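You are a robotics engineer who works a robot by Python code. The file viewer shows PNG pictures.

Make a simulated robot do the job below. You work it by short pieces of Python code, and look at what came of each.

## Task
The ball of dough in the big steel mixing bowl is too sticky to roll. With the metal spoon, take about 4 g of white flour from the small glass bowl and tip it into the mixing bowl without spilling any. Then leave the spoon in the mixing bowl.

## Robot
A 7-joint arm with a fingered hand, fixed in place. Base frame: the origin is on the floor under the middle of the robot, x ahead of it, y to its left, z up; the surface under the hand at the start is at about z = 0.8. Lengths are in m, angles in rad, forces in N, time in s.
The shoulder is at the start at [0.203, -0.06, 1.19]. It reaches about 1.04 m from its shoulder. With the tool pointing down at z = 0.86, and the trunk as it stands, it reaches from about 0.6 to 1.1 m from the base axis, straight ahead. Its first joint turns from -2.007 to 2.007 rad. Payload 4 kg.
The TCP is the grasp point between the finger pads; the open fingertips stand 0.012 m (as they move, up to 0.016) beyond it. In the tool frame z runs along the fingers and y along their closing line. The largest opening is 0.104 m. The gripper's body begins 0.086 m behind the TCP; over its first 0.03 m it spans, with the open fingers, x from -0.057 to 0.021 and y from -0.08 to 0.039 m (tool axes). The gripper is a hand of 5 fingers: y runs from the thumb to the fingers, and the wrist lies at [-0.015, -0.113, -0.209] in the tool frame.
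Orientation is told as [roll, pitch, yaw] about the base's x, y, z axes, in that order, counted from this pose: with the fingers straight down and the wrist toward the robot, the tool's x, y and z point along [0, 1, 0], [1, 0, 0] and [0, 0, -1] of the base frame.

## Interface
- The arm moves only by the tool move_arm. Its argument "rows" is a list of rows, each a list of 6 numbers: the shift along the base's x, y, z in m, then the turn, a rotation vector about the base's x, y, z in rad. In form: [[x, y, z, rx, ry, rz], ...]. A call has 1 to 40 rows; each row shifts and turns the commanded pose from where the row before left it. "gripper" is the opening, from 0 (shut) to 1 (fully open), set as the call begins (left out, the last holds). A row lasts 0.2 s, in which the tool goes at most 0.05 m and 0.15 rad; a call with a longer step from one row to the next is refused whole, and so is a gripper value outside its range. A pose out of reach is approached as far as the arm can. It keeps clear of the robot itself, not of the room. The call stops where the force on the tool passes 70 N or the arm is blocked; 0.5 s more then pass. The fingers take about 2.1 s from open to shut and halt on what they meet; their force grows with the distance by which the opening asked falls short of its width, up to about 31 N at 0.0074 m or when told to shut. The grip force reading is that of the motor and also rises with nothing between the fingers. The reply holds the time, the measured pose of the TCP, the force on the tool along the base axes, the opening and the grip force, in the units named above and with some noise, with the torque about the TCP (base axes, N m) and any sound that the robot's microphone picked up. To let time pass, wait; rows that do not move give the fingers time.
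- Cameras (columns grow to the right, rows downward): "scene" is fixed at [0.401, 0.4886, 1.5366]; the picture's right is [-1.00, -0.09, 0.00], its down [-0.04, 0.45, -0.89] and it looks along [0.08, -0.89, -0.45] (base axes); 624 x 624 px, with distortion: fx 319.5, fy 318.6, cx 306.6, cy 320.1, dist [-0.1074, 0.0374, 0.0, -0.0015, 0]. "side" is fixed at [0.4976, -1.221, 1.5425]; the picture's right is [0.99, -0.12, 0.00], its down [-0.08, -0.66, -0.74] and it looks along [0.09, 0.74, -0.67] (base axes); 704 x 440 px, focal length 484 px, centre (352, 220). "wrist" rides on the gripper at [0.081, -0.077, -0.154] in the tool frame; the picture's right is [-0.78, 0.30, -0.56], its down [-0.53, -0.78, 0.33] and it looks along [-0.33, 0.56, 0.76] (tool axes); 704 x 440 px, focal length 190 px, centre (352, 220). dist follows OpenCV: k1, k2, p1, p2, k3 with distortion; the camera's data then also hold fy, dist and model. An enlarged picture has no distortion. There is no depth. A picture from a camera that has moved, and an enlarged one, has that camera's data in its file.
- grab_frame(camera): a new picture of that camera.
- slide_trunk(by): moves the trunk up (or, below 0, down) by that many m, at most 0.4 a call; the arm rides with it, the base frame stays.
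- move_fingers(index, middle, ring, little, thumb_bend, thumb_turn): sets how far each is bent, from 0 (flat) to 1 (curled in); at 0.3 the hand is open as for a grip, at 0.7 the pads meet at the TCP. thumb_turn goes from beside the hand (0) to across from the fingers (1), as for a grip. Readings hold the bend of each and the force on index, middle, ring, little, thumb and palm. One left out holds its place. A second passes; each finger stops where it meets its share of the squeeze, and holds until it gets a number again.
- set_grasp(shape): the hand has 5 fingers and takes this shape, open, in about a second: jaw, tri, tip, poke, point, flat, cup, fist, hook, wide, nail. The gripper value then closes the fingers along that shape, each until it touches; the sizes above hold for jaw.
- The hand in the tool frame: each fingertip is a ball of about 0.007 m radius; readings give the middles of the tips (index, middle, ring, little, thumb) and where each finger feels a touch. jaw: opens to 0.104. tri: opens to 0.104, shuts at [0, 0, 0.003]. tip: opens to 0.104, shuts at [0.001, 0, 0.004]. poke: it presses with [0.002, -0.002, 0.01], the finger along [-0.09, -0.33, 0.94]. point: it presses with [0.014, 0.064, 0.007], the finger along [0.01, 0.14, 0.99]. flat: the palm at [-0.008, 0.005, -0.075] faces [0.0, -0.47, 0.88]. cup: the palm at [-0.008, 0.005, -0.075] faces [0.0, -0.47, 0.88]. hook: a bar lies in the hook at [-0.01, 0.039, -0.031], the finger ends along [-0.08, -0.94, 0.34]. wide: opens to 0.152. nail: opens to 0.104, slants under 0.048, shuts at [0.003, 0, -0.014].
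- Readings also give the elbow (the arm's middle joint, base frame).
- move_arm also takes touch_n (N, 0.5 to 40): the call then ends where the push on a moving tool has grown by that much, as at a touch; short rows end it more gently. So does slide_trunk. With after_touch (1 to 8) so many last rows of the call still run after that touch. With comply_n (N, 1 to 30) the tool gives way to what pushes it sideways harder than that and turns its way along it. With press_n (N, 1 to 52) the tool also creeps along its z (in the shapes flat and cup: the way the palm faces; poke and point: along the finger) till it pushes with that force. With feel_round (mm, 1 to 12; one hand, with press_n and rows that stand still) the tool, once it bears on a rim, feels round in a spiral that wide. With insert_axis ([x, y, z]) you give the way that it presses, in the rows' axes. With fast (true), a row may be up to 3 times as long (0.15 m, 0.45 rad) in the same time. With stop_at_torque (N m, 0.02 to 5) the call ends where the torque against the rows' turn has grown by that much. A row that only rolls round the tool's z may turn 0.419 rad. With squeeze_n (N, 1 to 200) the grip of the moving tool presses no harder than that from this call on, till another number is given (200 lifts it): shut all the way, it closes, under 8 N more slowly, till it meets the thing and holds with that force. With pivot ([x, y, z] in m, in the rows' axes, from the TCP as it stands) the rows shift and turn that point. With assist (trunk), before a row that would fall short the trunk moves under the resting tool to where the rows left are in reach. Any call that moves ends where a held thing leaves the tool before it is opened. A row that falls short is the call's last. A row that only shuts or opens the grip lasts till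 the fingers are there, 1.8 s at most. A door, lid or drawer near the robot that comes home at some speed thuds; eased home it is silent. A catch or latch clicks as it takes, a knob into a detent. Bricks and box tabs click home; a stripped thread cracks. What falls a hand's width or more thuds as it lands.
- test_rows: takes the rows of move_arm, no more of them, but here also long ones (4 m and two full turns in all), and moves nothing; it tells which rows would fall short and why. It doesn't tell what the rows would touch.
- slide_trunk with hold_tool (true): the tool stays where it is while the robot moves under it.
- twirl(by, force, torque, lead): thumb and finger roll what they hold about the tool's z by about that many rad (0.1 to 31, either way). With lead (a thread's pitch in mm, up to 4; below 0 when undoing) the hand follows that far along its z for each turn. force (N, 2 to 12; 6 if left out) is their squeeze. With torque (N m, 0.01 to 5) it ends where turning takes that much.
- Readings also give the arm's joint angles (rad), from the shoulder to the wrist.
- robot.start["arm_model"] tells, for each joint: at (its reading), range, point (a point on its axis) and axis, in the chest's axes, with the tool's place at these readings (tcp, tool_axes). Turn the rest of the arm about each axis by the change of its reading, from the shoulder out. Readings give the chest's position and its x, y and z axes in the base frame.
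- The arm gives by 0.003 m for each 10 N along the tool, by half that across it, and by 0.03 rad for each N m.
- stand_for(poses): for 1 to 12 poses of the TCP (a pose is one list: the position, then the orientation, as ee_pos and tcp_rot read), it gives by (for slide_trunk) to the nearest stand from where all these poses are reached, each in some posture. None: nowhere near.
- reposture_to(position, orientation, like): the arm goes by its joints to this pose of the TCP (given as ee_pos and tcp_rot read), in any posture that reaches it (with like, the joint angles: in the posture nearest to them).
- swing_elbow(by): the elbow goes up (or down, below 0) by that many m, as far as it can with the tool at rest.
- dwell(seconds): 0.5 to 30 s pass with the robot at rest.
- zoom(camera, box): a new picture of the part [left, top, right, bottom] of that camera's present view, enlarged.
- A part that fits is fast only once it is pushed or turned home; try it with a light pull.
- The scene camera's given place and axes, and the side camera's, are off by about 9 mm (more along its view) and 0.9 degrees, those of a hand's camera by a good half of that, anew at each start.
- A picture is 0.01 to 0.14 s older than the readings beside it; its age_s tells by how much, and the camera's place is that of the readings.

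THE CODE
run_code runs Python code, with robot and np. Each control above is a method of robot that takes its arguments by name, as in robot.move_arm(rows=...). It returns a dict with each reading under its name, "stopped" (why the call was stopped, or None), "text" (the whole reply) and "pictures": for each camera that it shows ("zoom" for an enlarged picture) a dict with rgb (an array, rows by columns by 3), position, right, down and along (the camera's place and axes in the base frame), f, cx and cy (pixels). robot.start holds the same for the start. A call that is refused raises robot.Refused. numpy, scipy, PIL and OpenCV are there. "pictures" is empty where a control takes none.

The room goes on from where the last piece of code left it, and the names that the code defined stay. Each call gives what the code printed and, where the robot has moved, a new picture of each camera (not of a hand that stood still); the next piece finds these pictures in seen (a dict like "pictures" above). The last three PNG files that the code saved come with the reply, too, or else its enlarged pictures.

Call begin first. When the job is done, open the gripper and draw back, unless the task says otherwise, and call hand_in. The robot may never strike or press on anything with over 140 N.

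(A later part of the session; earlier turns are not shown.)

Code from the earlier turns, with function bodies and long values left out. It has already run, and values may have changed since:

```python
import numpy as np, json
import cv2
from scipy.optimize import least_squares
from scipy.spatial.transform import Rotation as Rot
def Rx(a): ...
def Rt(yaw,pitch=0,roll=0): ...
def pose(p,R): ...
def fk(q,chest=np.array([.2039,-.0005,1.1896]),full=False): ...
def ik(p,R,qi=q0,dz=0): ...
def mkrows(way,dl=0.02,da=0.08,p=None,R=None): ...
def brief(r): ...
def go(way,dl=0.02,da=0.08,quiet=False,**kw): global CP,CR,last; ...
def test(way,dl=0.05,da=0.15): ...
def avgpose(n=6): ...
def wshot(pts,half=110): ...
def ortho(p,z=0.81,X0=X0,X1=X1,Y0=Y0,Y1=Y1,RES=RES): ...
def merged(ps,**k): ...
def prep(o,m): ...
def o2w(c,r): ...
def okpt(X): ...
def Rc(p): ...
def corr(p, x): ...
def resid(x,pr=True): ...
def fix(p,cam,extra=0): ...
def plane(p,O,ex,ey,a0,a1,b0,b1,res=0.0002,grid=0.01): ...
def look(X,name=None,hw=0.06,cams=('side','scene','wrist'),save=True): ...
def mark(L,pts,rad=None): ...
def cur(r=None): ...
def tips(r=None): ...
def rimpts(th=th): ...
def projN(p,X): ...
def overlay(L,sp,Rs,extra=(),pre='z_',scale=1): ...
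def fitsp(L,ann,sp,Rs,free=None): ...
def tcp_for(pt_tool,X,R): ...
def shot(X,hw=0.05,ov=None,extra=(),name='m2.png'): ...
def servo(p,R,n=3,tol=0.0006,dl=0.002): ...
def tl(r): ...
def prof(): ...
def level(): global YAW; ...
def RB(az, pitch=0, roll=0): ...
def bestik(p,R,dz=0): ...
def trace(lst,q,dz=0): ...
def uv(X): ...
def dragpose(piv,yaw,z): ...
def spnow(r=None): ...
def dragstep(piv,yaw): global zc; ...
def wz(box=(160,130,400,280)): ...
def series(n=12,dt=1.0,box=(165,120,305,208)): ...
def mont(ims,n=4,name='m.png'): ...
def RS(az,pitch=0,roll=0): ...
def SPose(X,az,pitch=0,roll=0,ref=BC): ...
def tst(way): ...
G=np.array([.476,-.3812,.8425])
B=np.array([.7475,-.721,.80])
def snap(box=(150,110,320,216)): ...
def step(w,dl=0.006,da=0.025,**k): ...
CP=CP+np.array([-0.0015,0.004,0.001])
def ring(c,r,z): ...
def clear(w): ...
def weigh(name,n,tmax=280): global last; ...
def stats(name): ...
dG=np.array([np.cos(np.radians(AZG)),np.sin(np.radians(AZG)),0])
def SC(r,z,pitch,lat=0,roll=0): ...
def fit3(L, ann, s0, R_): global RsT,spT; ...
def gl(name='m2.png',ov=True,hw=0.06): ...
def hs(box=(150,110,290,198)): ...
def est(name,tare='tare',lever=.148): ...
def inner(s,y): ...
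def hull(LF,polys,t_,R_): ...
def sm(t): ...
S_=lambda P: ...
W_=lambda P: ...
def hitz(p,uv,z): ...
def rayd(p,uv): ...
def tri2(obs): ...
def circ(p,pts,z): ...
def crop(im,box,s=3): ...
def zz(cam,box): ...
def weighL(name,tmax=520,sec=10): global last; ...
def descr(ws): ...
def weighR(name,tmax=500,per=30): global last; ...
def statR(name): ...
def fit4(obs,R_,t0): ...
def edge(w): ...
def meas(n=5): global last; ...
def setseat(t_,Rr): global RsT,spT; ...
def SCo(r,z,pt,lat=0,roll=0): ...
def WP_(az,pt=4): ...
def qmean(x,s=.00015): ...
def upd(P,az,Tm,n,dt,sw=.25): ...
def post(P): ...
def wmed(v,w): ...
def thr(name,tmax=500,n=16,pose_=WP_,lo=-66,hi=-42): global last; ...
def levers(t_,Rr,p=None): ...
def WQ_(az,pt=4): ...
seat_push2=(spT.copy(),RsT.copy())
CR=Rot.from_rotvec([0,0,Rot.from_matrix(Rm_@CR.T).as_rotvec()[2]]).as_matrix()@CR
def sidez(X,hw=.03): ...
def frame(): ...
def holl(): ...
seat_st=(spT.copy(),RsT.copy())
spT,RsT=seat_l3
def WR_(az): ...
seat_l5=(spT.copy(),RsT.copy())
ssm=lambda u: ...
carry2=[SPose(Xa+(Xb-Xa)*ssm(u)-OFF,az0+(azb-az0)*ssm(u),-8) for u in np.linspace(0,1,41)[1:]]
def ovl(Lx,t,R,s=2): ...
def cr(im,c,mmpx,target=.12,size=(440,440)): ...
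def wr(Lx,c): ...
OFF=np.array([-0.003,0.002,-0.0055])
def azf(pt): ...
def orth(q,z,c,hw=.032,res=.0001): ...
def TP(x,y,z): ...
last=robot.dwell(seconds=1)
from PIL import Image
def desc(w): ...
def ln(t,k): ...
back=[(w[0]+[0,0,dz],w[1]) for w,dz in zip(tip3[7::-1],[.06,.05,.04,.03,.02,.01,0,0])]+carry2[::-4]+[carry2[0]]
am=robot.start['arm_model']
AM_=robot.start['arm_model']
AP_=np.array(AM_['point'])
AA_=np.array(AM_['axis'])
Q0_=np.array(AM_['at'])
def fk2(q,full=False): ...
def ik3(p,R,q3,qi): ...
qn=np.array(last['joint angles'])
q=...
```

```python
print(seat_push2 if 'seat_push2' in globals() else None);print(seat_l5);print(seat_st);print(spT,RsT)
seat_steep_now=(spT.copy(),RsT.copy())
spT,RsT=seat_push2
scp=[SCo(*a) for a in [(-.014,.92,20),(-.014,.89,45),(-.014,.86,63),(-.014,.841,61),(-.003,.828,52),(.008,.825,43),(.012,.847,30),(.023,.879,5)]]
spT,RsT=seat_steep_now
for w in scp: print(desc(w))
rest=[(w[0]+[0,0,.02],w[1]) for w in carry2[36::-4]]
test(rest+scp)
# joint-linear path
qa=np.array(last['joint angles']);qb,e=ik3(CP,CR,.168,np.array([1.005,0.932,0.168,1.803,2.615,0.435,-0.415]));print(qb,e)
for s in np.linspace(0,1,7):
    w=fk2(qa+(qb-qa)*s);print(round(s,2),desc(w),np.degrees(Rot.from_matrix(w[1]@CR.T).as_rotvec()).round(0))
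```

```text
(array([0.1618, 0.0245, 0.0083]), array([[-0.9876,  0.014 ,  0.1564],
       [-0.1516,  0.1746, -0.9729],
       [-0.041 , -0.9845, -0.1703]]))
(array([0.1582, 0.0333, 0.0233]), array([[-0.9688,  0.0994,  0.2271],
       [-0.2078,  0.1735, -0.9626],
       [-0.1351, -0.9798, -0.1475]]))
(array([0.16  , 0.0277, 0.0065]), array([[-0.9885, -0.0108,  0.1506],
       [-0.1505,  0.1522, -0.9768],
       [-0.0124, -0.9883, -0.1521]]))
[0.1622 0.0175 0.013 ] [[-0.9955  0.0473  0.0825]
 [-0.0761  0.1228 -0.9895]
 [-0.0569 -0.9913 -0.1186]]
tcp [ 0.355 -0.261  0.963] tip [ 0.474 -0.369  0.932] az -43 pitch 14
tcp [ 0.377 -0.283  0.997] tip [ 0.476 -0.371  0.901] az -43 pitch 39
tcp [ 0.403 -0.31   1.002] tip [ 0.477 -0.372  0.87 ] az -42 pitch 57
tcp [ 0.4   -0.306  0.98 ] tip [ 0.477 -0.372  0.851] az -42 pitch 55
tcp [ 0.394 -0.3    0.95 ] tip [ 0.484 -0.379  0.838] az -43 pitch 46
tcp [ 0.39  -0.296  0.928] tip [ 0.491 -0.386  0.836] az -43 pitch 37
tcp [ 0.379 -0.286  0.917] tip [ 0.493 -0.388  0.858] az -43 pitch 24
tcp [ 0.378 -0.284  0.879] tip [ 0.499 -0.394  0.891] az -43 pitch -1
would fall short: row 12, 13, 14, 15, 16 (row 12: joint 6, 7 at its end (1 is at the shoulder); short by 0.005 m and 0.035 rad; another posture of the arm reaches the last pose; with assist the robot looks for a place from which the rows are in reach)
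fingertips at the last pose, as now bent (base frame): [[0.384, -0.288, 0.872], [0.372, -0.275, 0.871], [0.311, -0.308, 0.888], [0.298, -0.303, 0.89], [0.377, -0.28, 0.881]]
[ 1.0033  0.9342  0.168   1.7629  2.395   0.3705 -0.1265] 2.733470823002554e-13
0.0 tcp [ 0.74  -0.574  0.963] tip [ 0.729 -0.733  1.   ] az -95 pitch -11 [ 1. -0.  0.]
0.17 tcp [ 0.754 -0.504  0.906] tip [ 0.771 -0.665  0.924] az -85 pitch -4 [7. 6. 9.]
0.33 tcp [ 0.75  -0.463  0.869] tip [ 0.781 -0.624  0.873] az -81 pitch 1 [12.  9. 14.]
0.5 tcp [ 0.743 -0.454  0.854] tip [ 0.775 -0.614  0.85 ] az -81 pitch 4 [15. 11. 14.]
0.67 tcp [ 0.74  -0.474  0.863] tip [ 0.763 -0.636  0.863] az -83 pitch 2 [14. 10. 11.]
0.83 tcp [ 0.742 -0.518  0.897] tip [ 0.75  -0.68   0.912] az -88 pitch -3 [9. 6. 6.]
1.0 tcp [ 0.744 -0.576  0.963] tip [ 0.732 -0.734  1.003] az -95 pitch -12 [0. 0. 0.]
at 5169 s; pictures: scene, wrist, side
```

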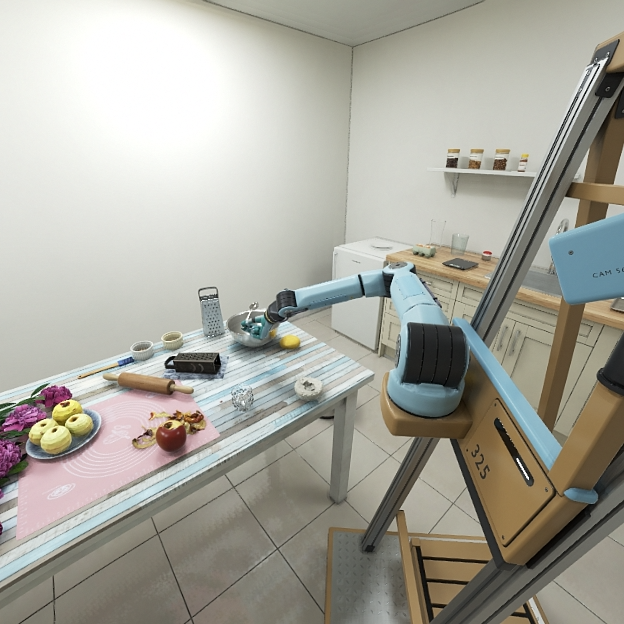

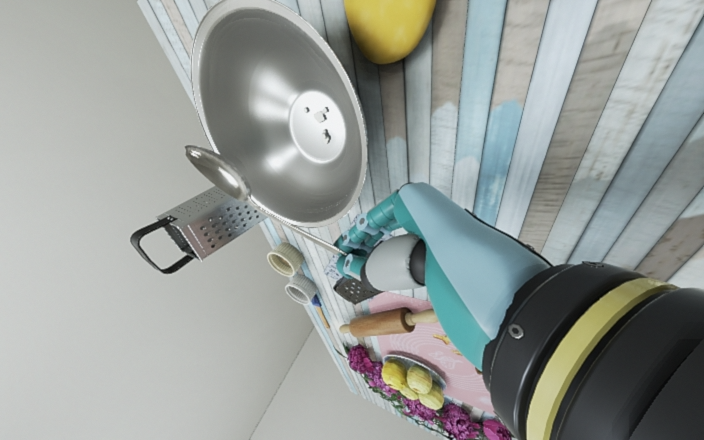

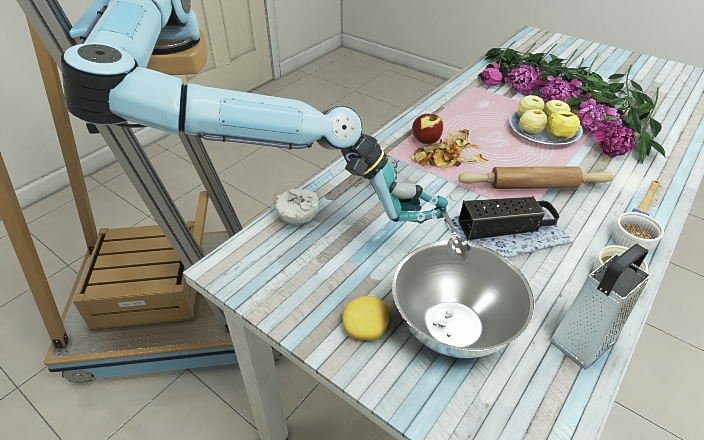

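```python
from scipy.spatial.transform import Slerp
def lerp(a,b,s): return (a[0]+(b[0]-a[0])*s,Rot.from_rotvec(Rot.from_matrix(b[1]@a[1].T).as_rotvec()*s).as_matrix()@a[1])
bk=back[7::-1]  # from level to steep
q=np.array(last['joint angles'])
for i in range(4):
  for s in (0,.25,.5,.75):
    w=lerp(bk[i],bk[i+1],s);w=(w[0]+[0,0,.03],w[1])
    q,e=ik3(w[0],w[1],1.3,q);qq=q.copy();T=[]
    for q3 in np.arange(1.3,-.3,-.02):
        qq,e=ik3(w[0],w[1],q3,qq);T.append(qq.copy())
    T=np.array(T);k=np.abs(T[:,5]).argmin()
    print(i,s,desc(w),'start',T[0].round(2),'min q6',T[k].round(2),'end',T[-8].round(2))
```

```text
0 0 tcp [ 0.744 -0.576  0.993] tip [ 0.732 -0.734  1.033] az -95 pitch -12 start [ 1.67  1.46  1.3   1.78  0.99 -0.63  0.5 ] min q6 [ 1.31  0.97  0.6   1.78 -0.02 -0.2   2.07] end [ 0.78  0.87 -0.14  1.78 -0.96 -0.49  3.41]
0 0.25 tcp [ 0.745 -0.575  0.993] tip [ 0.733 -0.735  1.027] az -95 pitch -10 start [ 1.67  1.45  1.3   1.77  1.05 -0.61  0.47] min q6 [ 1.32  0.98  0.62  1.77 -0.01 -0.17  2.06] end [ 0.78  0.87 -0.14  1.77 -1.04 -0.49  3.5 ]
0 0.5 tcp [ 0.746 -0.575  0.992] tip [ 0.734 -0.736  1.021] az -95 pitch -8 start [ 1.67  1.45  1.3   1.75  1.11 -0.6   0.44] min q6 [ 1.34  0.99  0.64  1.75  0.02 -0.13  2.04] end [ 0.78  0.87 -0.14  1.75 -1.11 -0.5   3.59]
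0 0.75 tcp [ 0.747 -0.575  0.992] tip [ 0.735 -0.736  1.015] az -95 pitch -6 start [ 1.66  1.45  1.3   1.74  1.18 -0.59  0.41] min q6 [ 1.34  0.99  0.64  1.74 -0.07 -0.09  2.16] end [ 0.79  0.88 -0.14  1.74 -1.19 -0.5   3.68]
1 0 tcp [ 0.748 -0.574  0.992] tip [ 0.736 -0.737  1.009] az -95 pitch -4 start [ 1.66  1.45  1.3   1.73  1.24 -0.58  0.38] min q6 [ 1.35  1.    0.66  1.73 -0.04 -0.06  2.14] end [ 0.79  0.88 -0.14  1.73 -1.26 -0.51  3.77]
1 0.25 tcp [ 0.749 -0.575  0.994] tip [ 0.737 -0.738  1.003] az -95 pitch -1 start [ 1.66  1.44  1.3   1.7   1.35 -0.56  0.32] min q6 [1.37 1.01 0.68 1.7  1.78 0.   0.34] end [ 0.8   0.88 -0.14  1.7   1.78  0.53  0.75]
1 0.5 tcp [ 0.75  -0.575  0.996] tip [ 0.738 -0.739  0.998] az -95 pitch 2 start [ 1.66  1.43  1.3   1.68  1.45 -0.55  0.26] min q6 [ 1.38  1.02  0.7   1.68  3.18 -0.05 -1.04] end [ 0.81  0.88 -0.14  1.68  4.83 -0.55 -2.27]
1 0.75 tcp [ 0.751 -0.576  0.998] tip [ 0.739 -0.739  0.992] az -95 pitch 5 start [ 1.65  1.42  1.3   1.66  1.56 -0.55  0.19] min q6 [ 1.39  1.03  0.72  1.66  3.15 -0.11 -1.  ] end [ 0.82  0.88 -0.14  1.66  4.75 -0.58 -2.16]
2 0 tcp [ 0.752 -0.576  1.   ] tip [ 0.74  -0.739  0.986] az -95 pitch 7 start [ 1.65  1.42  1.3   1.64  1.67 -0.55  0.12] min q6 [ 1.41  1.04  0.74  1.64  3.14 -0.16 -0.97] end [ 0.83  0.89 -0.14  1.64  4.68 -0.61 -2.06]
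2 0.25 tcp [ 0.752 -0.578  1.003] tip [ 0.741 -0.74   0.981] az -95 pitch 10 start [ 1.65  1.41  1.3   1.61  1.79 -0.56  0.05] min q6 [ 1.42  1.05  0.76  1.61  3.15 -0.22 -0.95] end [ 0.84  0.89 -0.14  1.61  4.6  -0.65 -1.96]
2 0.5 tcp [ 0.753 -0.58   1.006] tip [ 0.742 -0.74   0.975] az -95 pitch 13 start [ 1.64  1.41  1.3   1.58  1.91 -0.57 -0.03] min q6 [ 1.43  1.07  0.78  1.58  3.15 -0.29 -0.92] end [ 0.85  0.9  -0.14  1.58  4.54 -0.7  -1.87]
2 0.75 tcp [ 0.754 -0.581  1.009] tip [ 0.742 -0.74   0.97 ] az -95 pitch 16 start [ 1.64  1.41  1.3   1.55  2.02 -0.59 -0.09] min q6 [ 1.44  1.08  0.8   1.55  3.15 -0.35 -0.9 ] end [ 0.86  0.91 -0.14  1.55  4.49 -0.74 -1.79]
3 0 tcp [ 0.754 -0.583  1.012] tip [ 0.743 -0.739  0.965] az -95 pitch 19 start [ 1.63  1.41  1.3   1.51  2.12 -0.61 -0.15] min q6 [ 1.45  1.1   0.82  1.51  3.14 -0.41 -0.87] end [ 0.87  0.92 -0.14  1.51  4.44 -0.79 -1.71]
3 0.25 tcp [ 0.755 -0.586  1.016] tip [ 0.744 -0.74   0.96 ] az -96 pitch 23 start [ 1.62  1.41  1.3   1.47  2.23 -0.64 -0.22] min q6 [ 1.46  1.12  0.84  1.47  3.15 -0.47 -0.85] end [ 0.88  0.93 -0.14  1.47  4.4  -0.85 -1.63]
3 0.5 tcp [ 0.756 -0.589  1.02 ] tip [ 0.745 -0.739  0.955] az -96 pitch 26 start [ 1.62  1.41  1.3   1.43  2.32 -0.68 -0.27] min q6 [ 1.46  1.13  0.86  1.43  3.15 -0.54 -0.82] end [ 0.89  0.94 -0.14  1.43  4.37 -0.9  -1.56]
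3 0.75 tcp [ 0.756 -0.592  1.025] tip [ 0.745 -0.738  0.951] az -96 pitch 29 start [ 1.61  1.41  1.3   1.39  2.41 -0.72 -0.31] min q6 [ 1.47  1.15  0.88  1.39  3.15 -0.61 -0.79] end [ 0.9   0.96 -0.14  1.39  4.34 -0.96 -1.49]
at 5169 s; pictures: none, as the robot has not moved
```

```python
w=lerp(bk[1],bk[2],.26);w=(w[0]+[0,0,.03],w[1])
step(w,dl=.006,da=.025);print(last['elbow'])
last=robot.swing_elbow(by=.08);brief(last);print(last['joint angles'],last['elbow'])
qq=np.array(last['joint angles']);w_=fk2(qq);T=[]
for q3 in np.arange(qq[2],.1,-.01):
    qq,e=ik3(w_[0],w_[1],q3,qq);T.append(qq.copy())
T=np.array(T);k=np.abs(T[:,5]).argmin();print(T[k].round(3),T[-1].round(2),fk2(T[k],True)[2][3])
```

```text
5170.7 err [-3.  3. -2.] q [1.676, 1.459, 1.325, 1.714, 1.344, -0.583, 0.309] ff [7.2, 3.4, 10.6] None
[0.1984, -0.4862, 1.2283]
t 5171.8 pos [0.7465, -0.5717, 0.9922] rot [0.482, 1.39, -2.805] F [0.0, 0.2, -0.2] T [0.07, 0.0, 0.02] w 0.0001 ff [7.3, 3.5, 0.0, 0.0, 10.4, 0.0] stopped None
   > touch: [[0.0096, -0.0009, 0.0043], [-0.007, -0.0022, 0.0043], -, -, [-0.0003, -0.0039, 0.0034]]
[1.595, 1.253, 1.091, 1.714, 1.445, -0.339, 0.407] [0.2272, -0.469, 1.308]
[ 1.386  1.015  0.701  1.714  2.767 -0.002 -0.654] [ 0.98  0.87  0.1   1.71  4.86 -0.4  -2.44] [ 0.2976 -0.4263  1.3905]
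at 5172 s; pictures: scene, wrist, side
```

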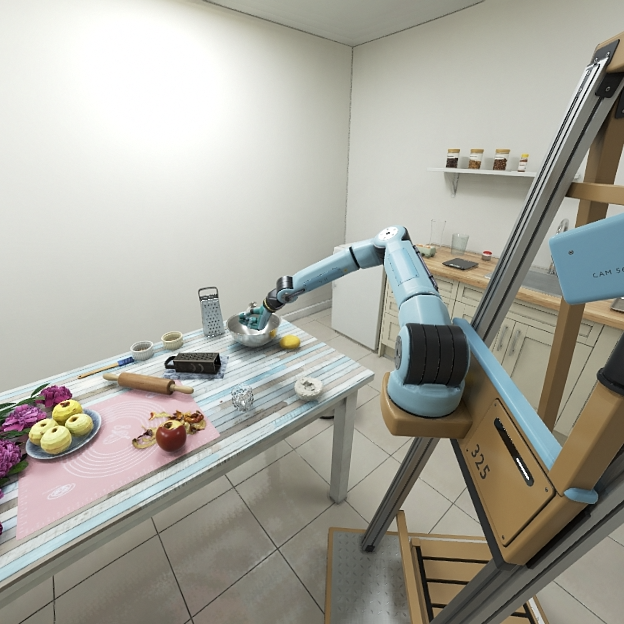

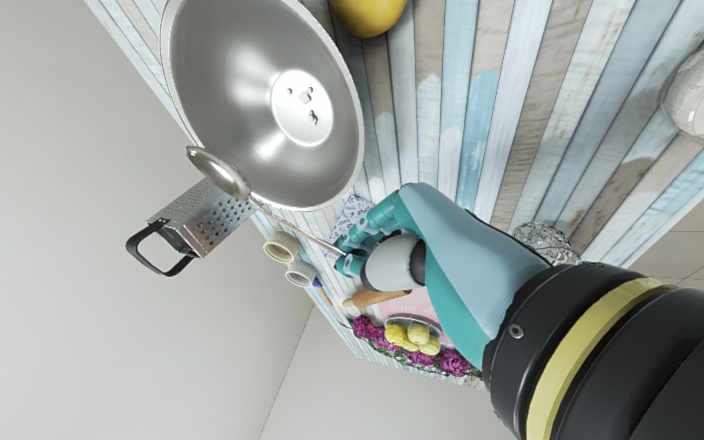

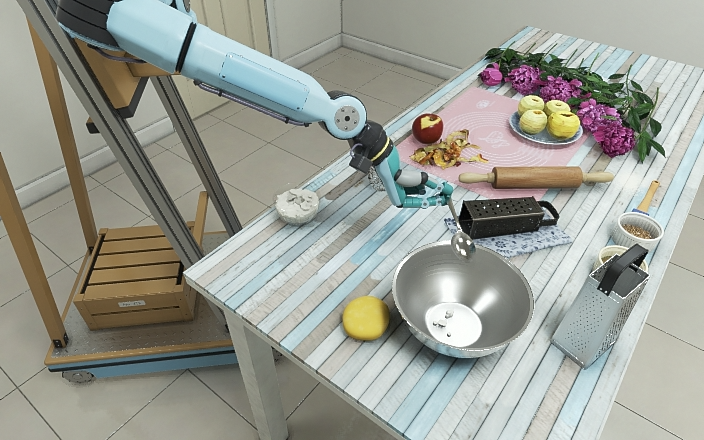

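```python
for by in (.055,.06):
    last=robot.swing_elbow(by=by);brief(last);print(last['joint angles'],last['elbow'])
test(rest+scp)
```

```text
t 5172.8 pos [0.7459, -0.572, 0.9918] rot [0.477, 1.389, -2.808] F [-1.1, 0.3, -0.5] T [0.03, -0.02, 0.03] w 0.0001 ff [7.3, 3.6, 0.0, 0.1, 10.5, 0.0] stopped None
   > touch: [[0.0099, 0.0005, 0.004], [-0.0074, -0.0025, 0.0034], -, -, [0.0013, -0.0031, 0.0029]]
[1.491, 1.108, 0.876, 1.714, 1.527, -0.141, 0.476] [0.264, -0.4482, 1.3576]
t 5173.9 pos [0.7461, -0.5715, 0.9916] rot [0.475, 1.389, -2.81] F [0.0, -0.6, 0.1] T [0.04, 0.0, 0.0] w 0.0001 ff [7.4, 3.8, 0.0, 0.0, 10.6, 0.1] stopped None
   > touch: [[0.0104, 0.0002, 0.0039], [-0.0071, -0.0028, 0.0039], -, -, [0.001, -0.0027, 0.0038]]
   > out of reach, approached as far as the arm can: row 1
[1.405, 1.033, 0.73, 1.712, 1.553, -0.023, 0.539] [0.2911, -0.4291, 1.3851]
every row is in reach
fingertips at the last pose, as now bent (base frame): [[0.384, -0.288, 0.872], [0.372, -0.275, 0.872], [0.311, -0.309, 0.889], [0.298, -0.304, 0.89], [0.378, -0.281, 0.88]]
at 5174 s; pictures: scene, wrist, side
```

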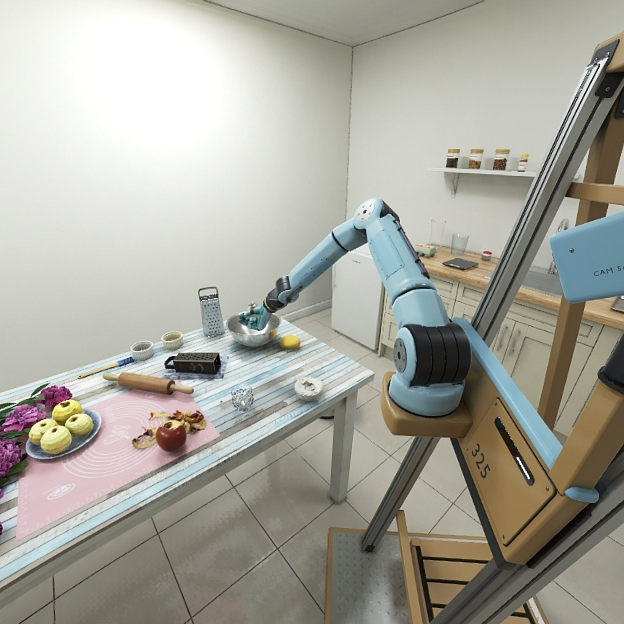

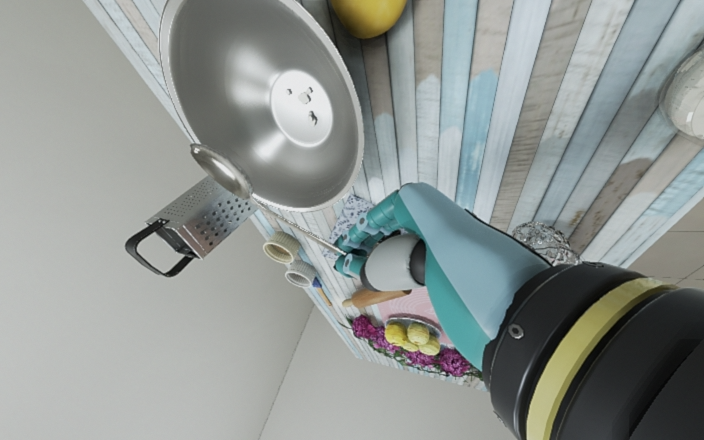

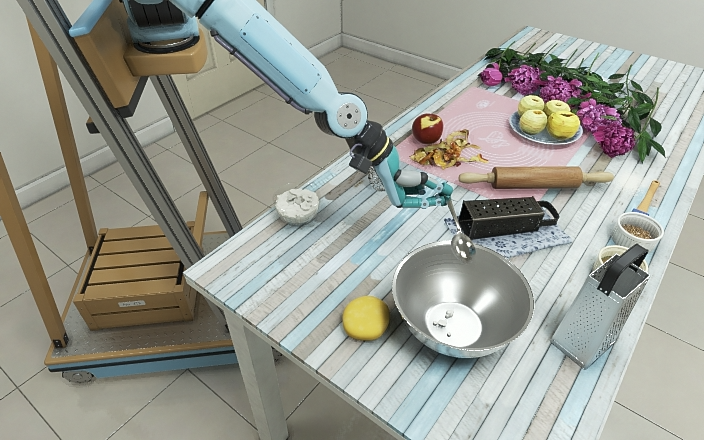

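```python
qq=np.array(last['joint angles']);w0=fk2(qq);qq[5]+=.15;w1=fk2(qq)
w=(CP+w1[0]-w0[0],w1[1]@w0[1].T@CR);print(desc(w),clear((w[0]+OFF,w[1])))
step(w,dl=.005,da=.02);print(last['elbow'])
if last['joint angles'][5]>0.05:
    last=robot.swing_elbow(by=.025);brief(last);print(last['joint angles'],last['elbow'])
test(rest+scp)
```

```text
tcp [ 0.769 -0.557  1.017] tip [ 0.767 -0.721  1.02 ] az -91 pitch 2 {'hs': 73, 'hg': 183, 'ho': 165, 'hz': np.float64(0.966), 'han_s': 111, 'bowl_s': 125, 'han_g': 314, 'bowl_g': 379}
5176.1 err [-3.  1. -4.] q [1.55, 1.178, 0.99, 1.709, 1.77, -0.103, 0.157] ff [7.5, 3.5, 10.5] None
[0.2432, -0.4578, 1.3349]
every row is in reach
fingertips at the last pose, as now bent (base frame): [[0.383, -0.288, 0.872], [0.372, -0.275, 0.872], [0.311, -0.308, 0.888], [0.298, -0.304, 0.89], [0.378, -0.281, 0.88]]
at 5176 s; pictures: scene, wrist, side
```

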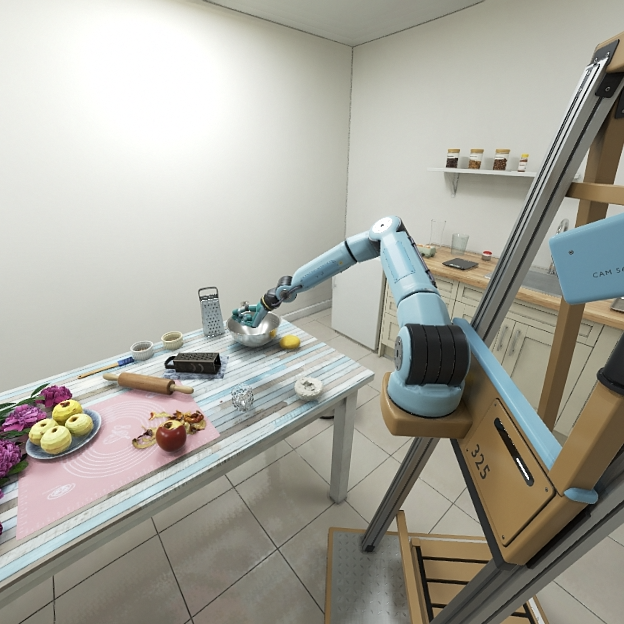

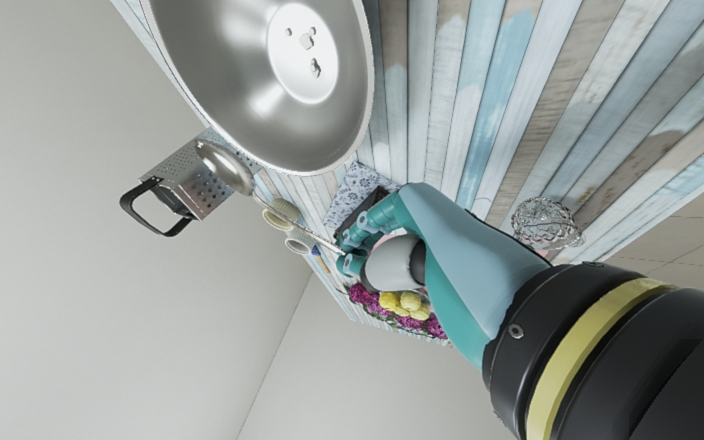

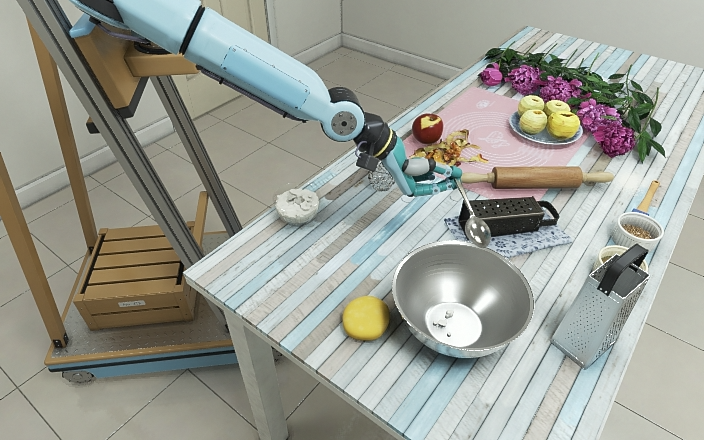

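```python
spT,RsT=seat_l5
t_,R_=spnow()
L=shot(t_+R_@[.09,0,.01],hw=.1,ov=(t_,R_),name='m2.png')
p,R=cur();Lp=look(p,hw=.035,save=False)
Image.fromarray(np.hstack([Lp['side']['rgb'],Lp['wrist']['rgb']])).save('m3.png')
print(desc((CP,CR)))
```

```text
tcp [ 0.769 -0.557  1.017] tip [ 0.776 -0.72   1.003] az -87 pitch 10
at 5176 s; pictures: m2.png, m3.png
```

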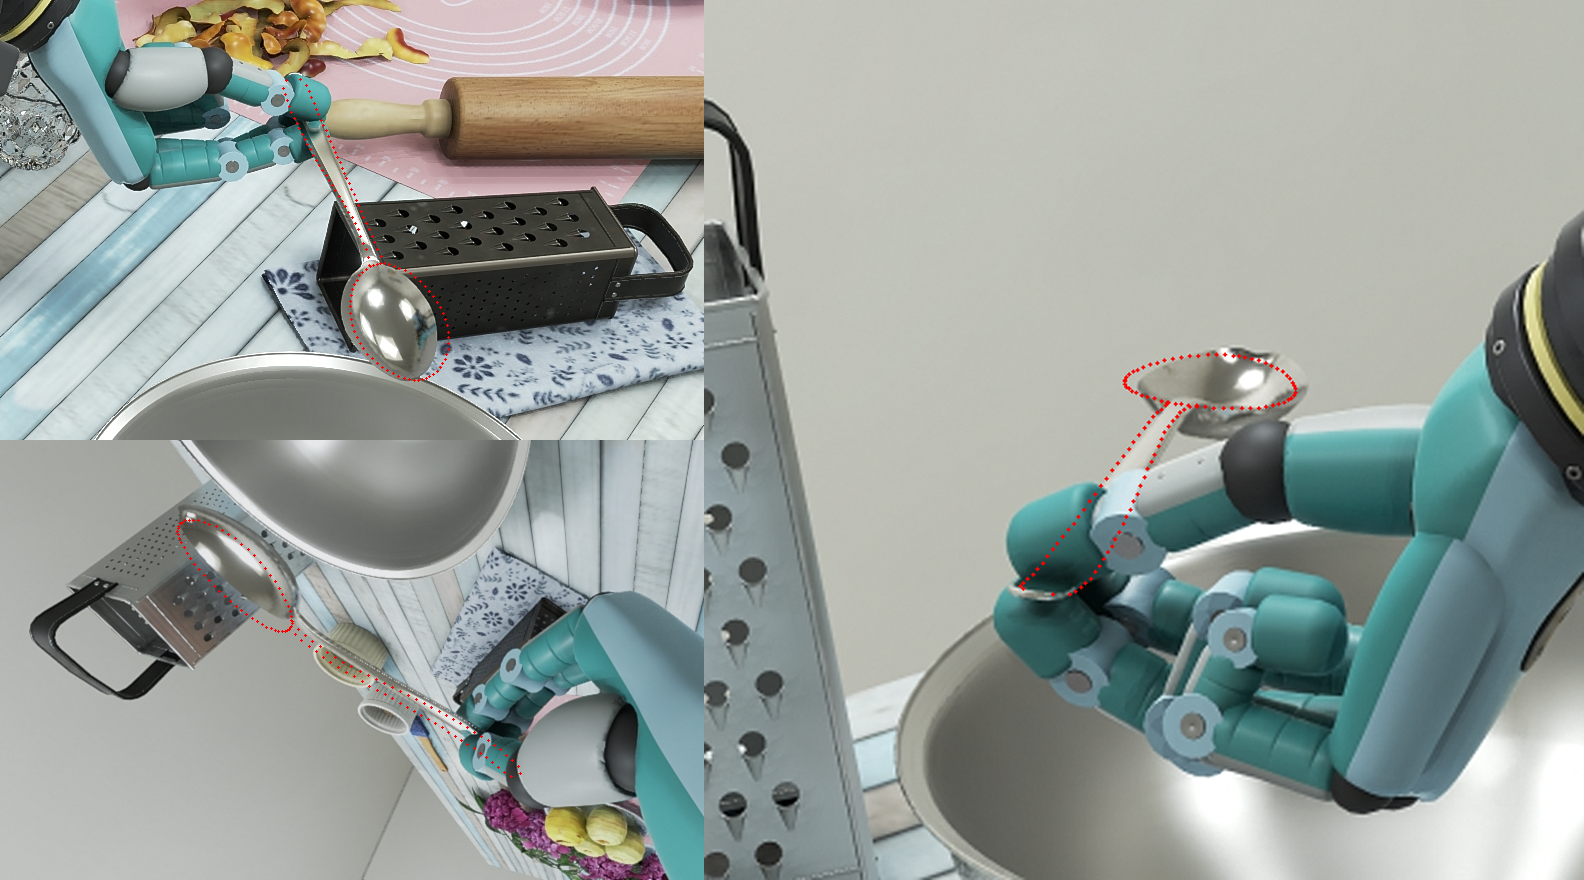

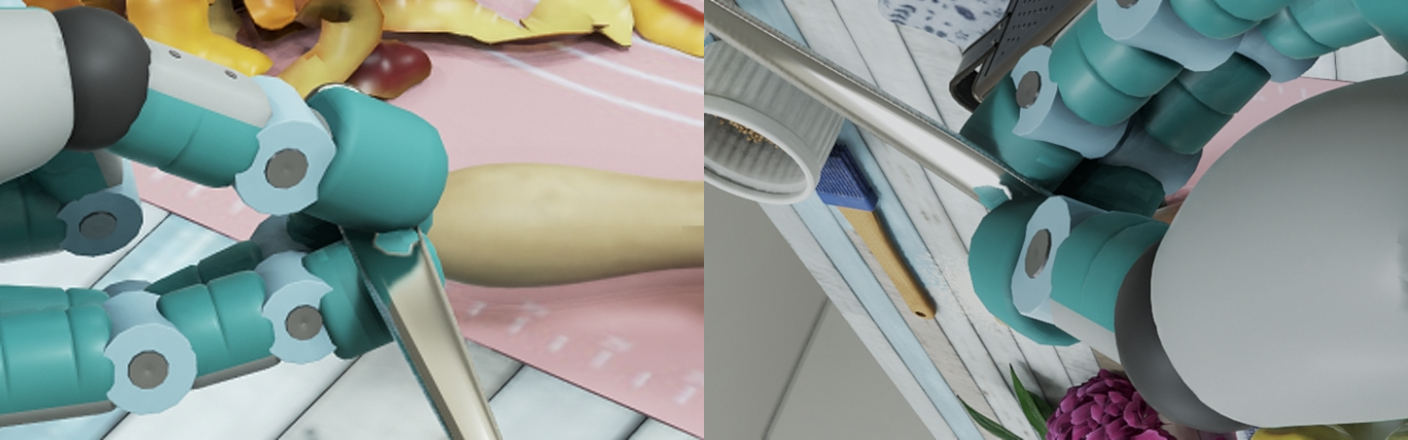

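```python
obs=[(L['side'],dict(tip=(417,380),rim=[(342,303),(347,330),(365,358),(437,335),(428,303),(405,273)],han=[(307,135),(325,131)])),
     (L['wrist'],dict(tip=W_([(181,510)])[0],rim=W_([(193,545),(230,585),(270,615)]))),
     (L['scene'],dict(rim=S_([(1139,385),(1307,385)]),end=S_([(1040,597)])[0]))]
t2,R2=fit4(obs,R_,t_);setseat(t2,R2)
o=overlay(L,t2,R2,pre=None);Image.fromarray(np.hstack([np.vstack([o['side'],o['wrist']]),cv2.resize(o['scene'],(880,880))])).save('m2.png')
print(desc((CP,CR)))
```

```text
rms 1.35
[0.1585 0.0356 0.0179] [[-0.97, 0.089, 0.224], [-0.219, 0.063, -0.974], [-0.101, -0.994, -0.042]]
az,pitch,roll [-89.   13.5  -0.9]
index [154.3  -0.9   1.8]
middle [171.2  -2.1  -0.6]
thumb [163.6  -1.2   1.7]
tcp [ 0.769 -0.557  1.017] tip [ 0.772 -0.72   1.001] az -89 pitch 10
at 5176 s; pictures: m2.png
```

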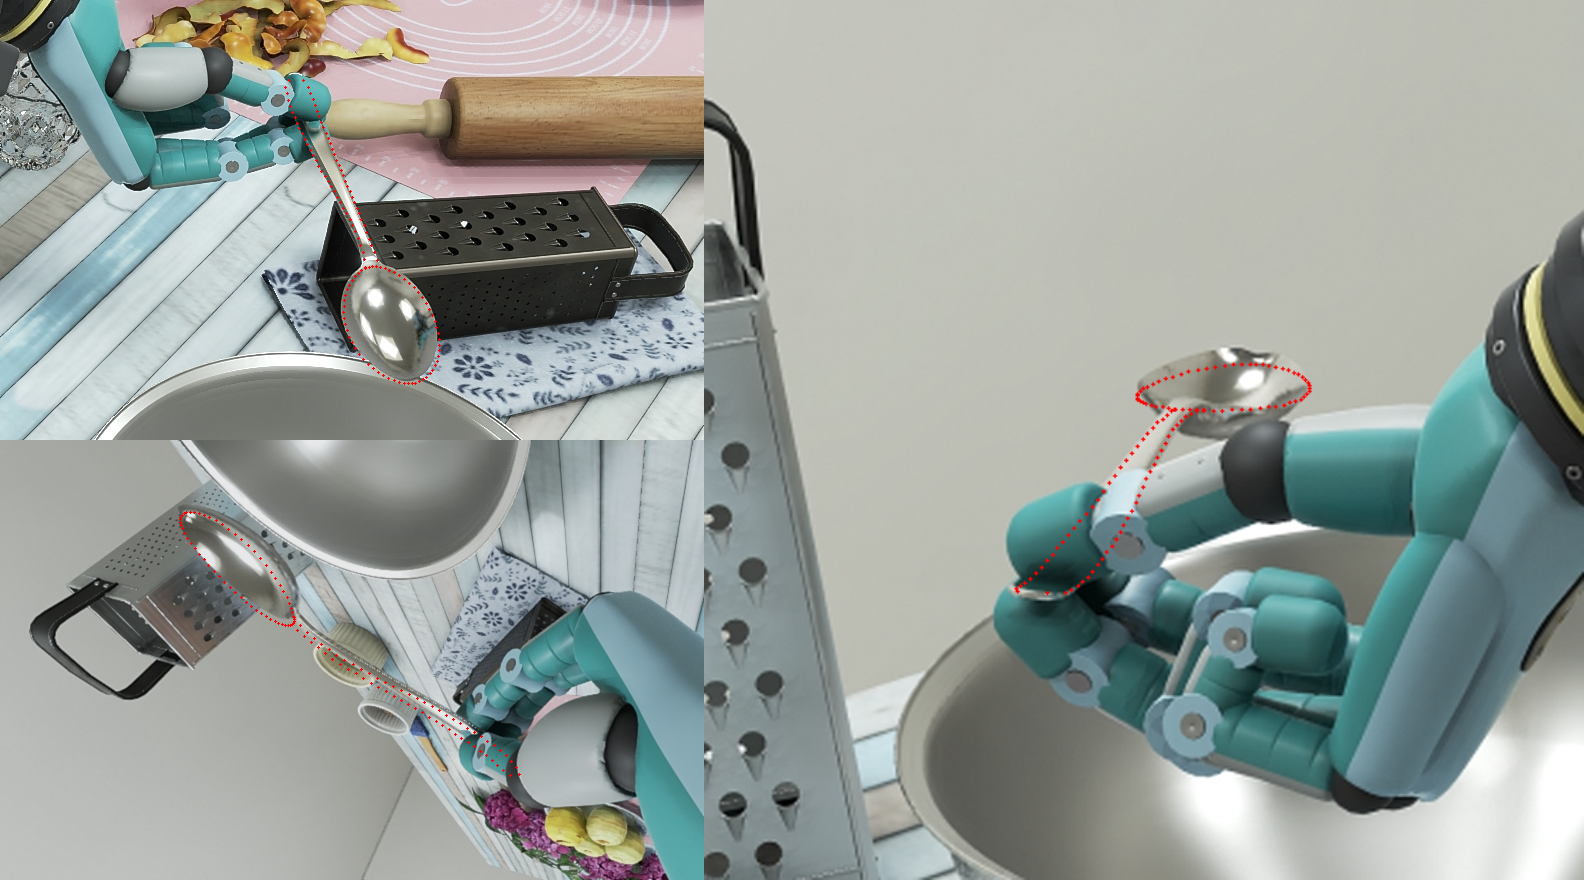

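```python
seat_l6=(spT.copy(),RsT.copy())
spT,RsT=seat_l5
for w in rest:
    r=step(w,dl=.008,da=.025)
    if r['stopped'] or r['finger forces'][4]<6: break
print(r['elbow']);test(scp)
```

```text
5179.7 err [-3.  1. -4.] q [0.935, 0.871, 0.066, 1.84, 2.505, 0.459, -0.246] ff [7.4, 3.0, 10.1] None
5181.3 err [-2.  1. -5.] q [0.974, 0.845, 0.073, 1.923, 2.428, 0.518, -0.258] ff [7.3, 2.9, 10.1] None
5183.3 err [-4.  1. -4.] q [1.042, 0.815, 0.089, 2.046, 2.337, 0.607, -0.319] ff [7.5, 2.7, 9.8] None
5185.4 err [-3.  2. -3.] q [1.112, 0.784, 0.07, 2.175, 2.182, 0.71, -0.368] ff [7.3, 2.8, 9.7] None
5187.9 err [-3.  3. -3.] q [1.189, 0.764, 0.035, 2.286, 2.002, 0.801, -0.424] ff [7.1, 3.2, 9.9] None
5190.2 err [-4.  2. -1.] q [1.278, 0.756, 0.0, 2.37, 1.801, 0.862, -0.503] ff [7.0, 3.5, 10.0] None
5193.1 err [-3.  1. -3.] q [1.342, 0.763, -0.059, 2.429, 1.627, 0.908, -0.592] ff [6.8, 3.9, 10.3] None
5195.0 err [-4.  3. -4.] q [1.393, 0.775, -0.115, 2.464, 1.47, 0.932, -0.66] ff [7.0, 3.7, 10.1] None
5196.4 err [-3.  1. -3.] q [1.421, 0.777, -0.159, 2.482, 1.358, 0.937, -0.702] ff [7.0, 3.5, 9.9] None
5197.5 err [-2.  3. -4.] q [1.436, 0.784, -0.18, 2.489, 1.306, 0.942, -0.723] ff [6.9, 3.5, 9.9] None
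[0.2376, -0.3831, 1.4663]
every row is in reach
fingertips at the last pose, as now bent (base frame): [[0.384, -0.287, 0.873], [0.372, -0.274, 0.873], [0.311, -0.308, 0.889], [0.299, -0.303, 0.891], [0.378, -0.28, 0.881]]
at 5197 s; pictures: scene, wrist, side
```

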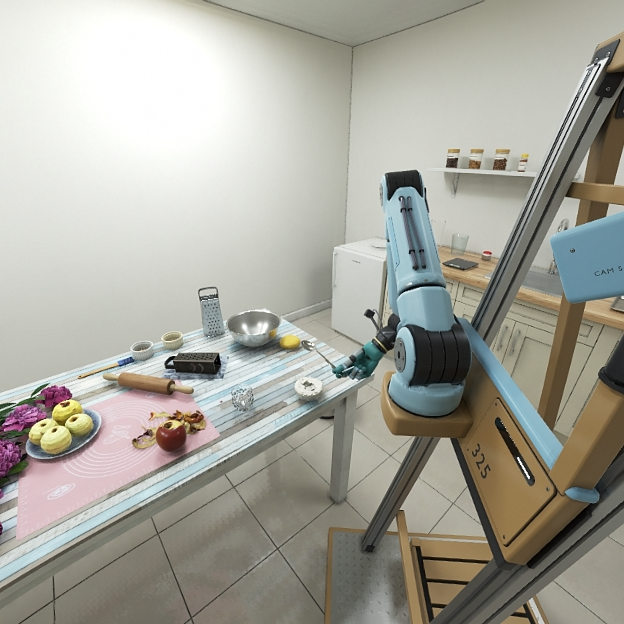

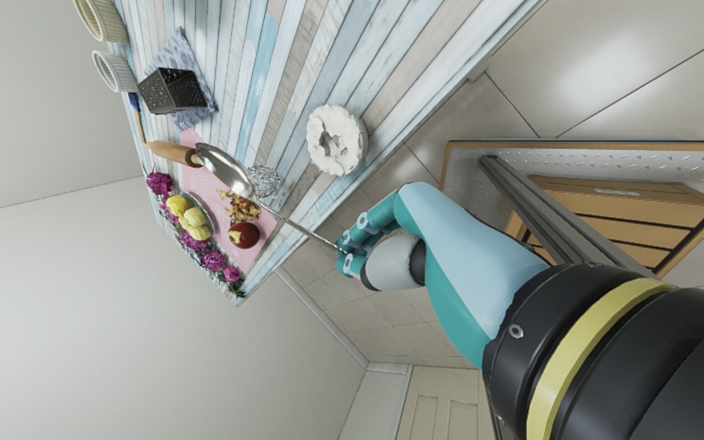

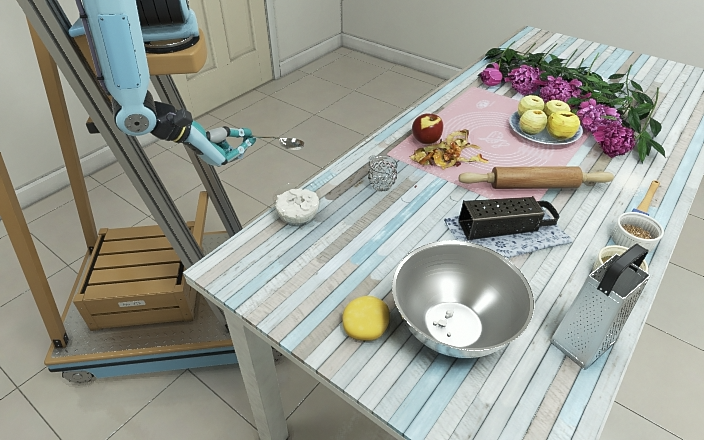

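```python
LG=look(G+[0,0,-.005],hw=.055,save=False)
ims=[]
for k in ('wrist','side','scene'):
    im=cv2.resize(orth(LG[k],.843,G[:2],hw=.06,res=.0002),(600,600)).copy()
    for rr in np.arange(-.04,.041,.01):
        P=dG*rr;cv2.circle(im,(int(300+P[0]/.0002),int(300-P[1]/.0002)),2 if abs(rr)>1e-6 else 4,(255,0,0),-1)
    ims.append(im)
Image.fromarray(np.hstack(ims)).save('m3.png')
Image.fromarray(np.hstack([np.vstack([LG['side']['rgb'],LG['wrist']['rgb']]),cv2.resize(LG['scene']['rgb'],(880,880))])).save('m2.png')
for k in LG: print(k,LG[k]['position'].round(3))
```

```text
side [ 0.493 -1.227  1.543]
scene [0.399 0.483 1.536]
wrist [ 0.301 -0.423  1.086]
at 5197 s; pictures: m3.png, m2.png
```

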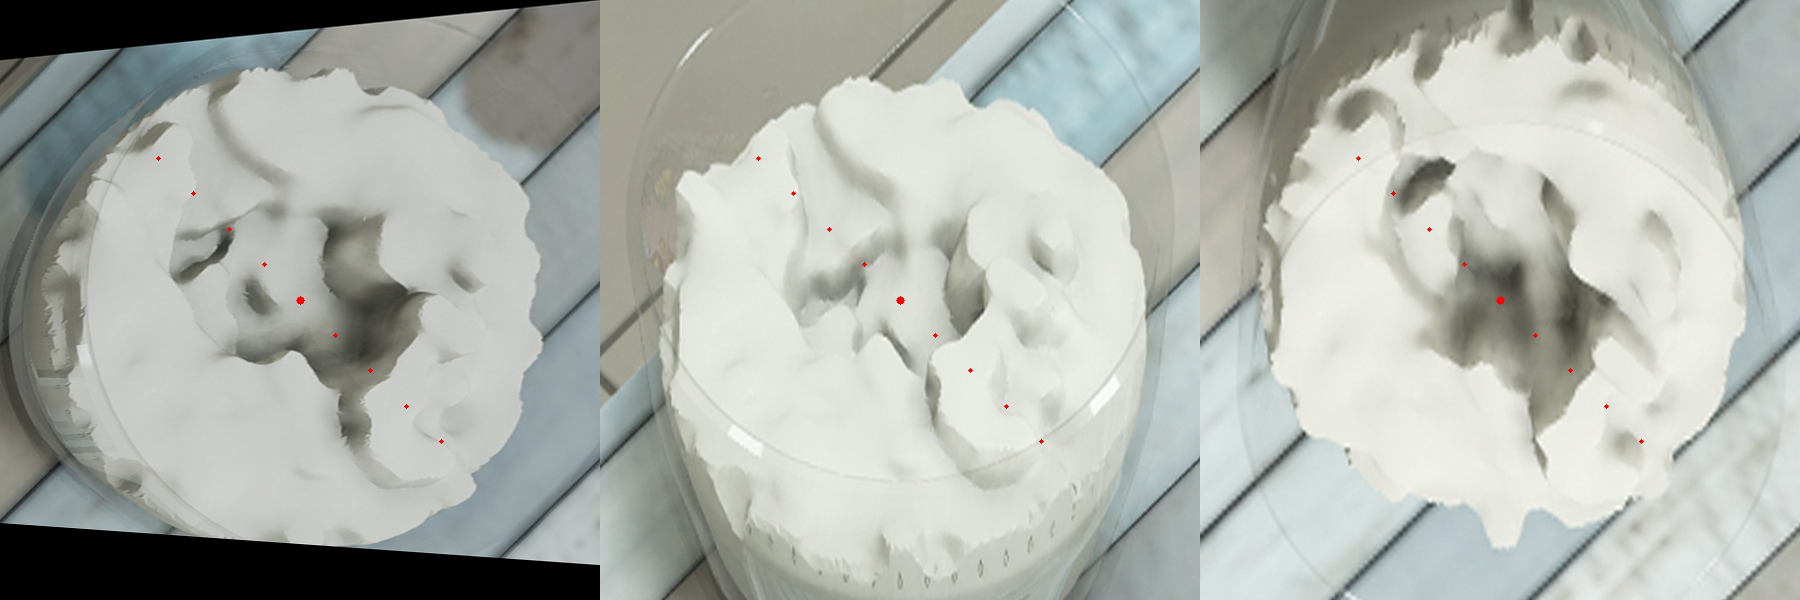

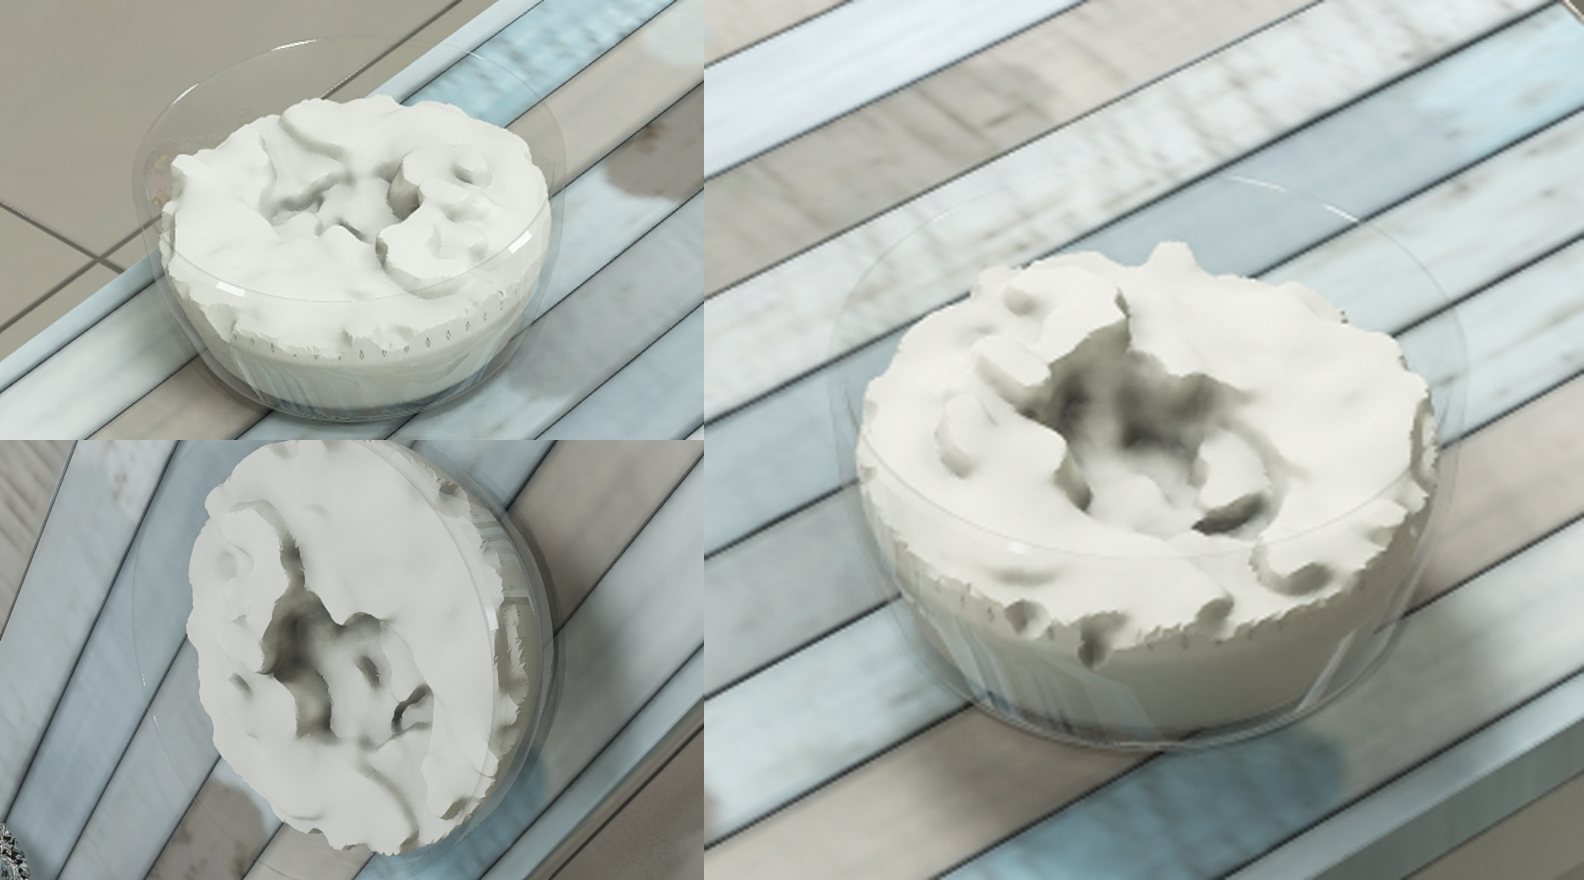

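```python
spT,RsT=seat_l5
way=[SCo(.012,.95,5),SCo(.008,.90,22),SCo(.004,.868,34)]
for w in way: print(clear((w[0]+OFF,w[1])))
test(way)
for w in way: step(w,dl=.006,da=.025)
L=gl(hw=.05)
```

```text
{'hs': 426, 'hg': 94, 'ho': 257, 'hz': np.float64(0.896), 'han_s': 367, 'bowl_s': 307, 'han_g': 99, 'bowl_g': 88}
{'hs': 389, 'hg': 95, 'ho': 260, 'hz': np.float64(0.902), 'han_s': 363, 'bowl_s': 307, 'han_g': 66, 'bowl_g': 50}
{'hs': 358, 'hg': 93, 'ho': 252, 'hz': np.float64(0.9), 'han_s': 360, 'bowl_s': 312, 'han_g': 46, 'bowl_g': 28}
every row is in reach
fingertips at the last pose, as now bent (base frame): [[0.381, -0.285, 0.938], [0.372, -0.273, 0.945], [0.315, -0.307, 0.97], [0.304, -0.303, 0.977], [0.379, -0.281, 0.949]]
5199.8 err [-3.  0. -2.] q [1.377, 0.803, -0.225, 2.524, 1.281, 0.869, -0.543] ff [7.0, 3.4, 9.9] None
5202.6 err [-4.  1. -3.] q [1.201, 0.792, -0.319, 2.445, 1.049, 0.895, -0.058] ff [6.8, 3.5, 10.0] None
5204.7 err [-3.  1. -4.] q [1.08, 0.817, -0.38, 2.361, 0.904, 0.986, 0.253] ff [6.8, 3.7, 9.9] None
at 5205 s; pictures: scene, wrist, side, m2.png
```

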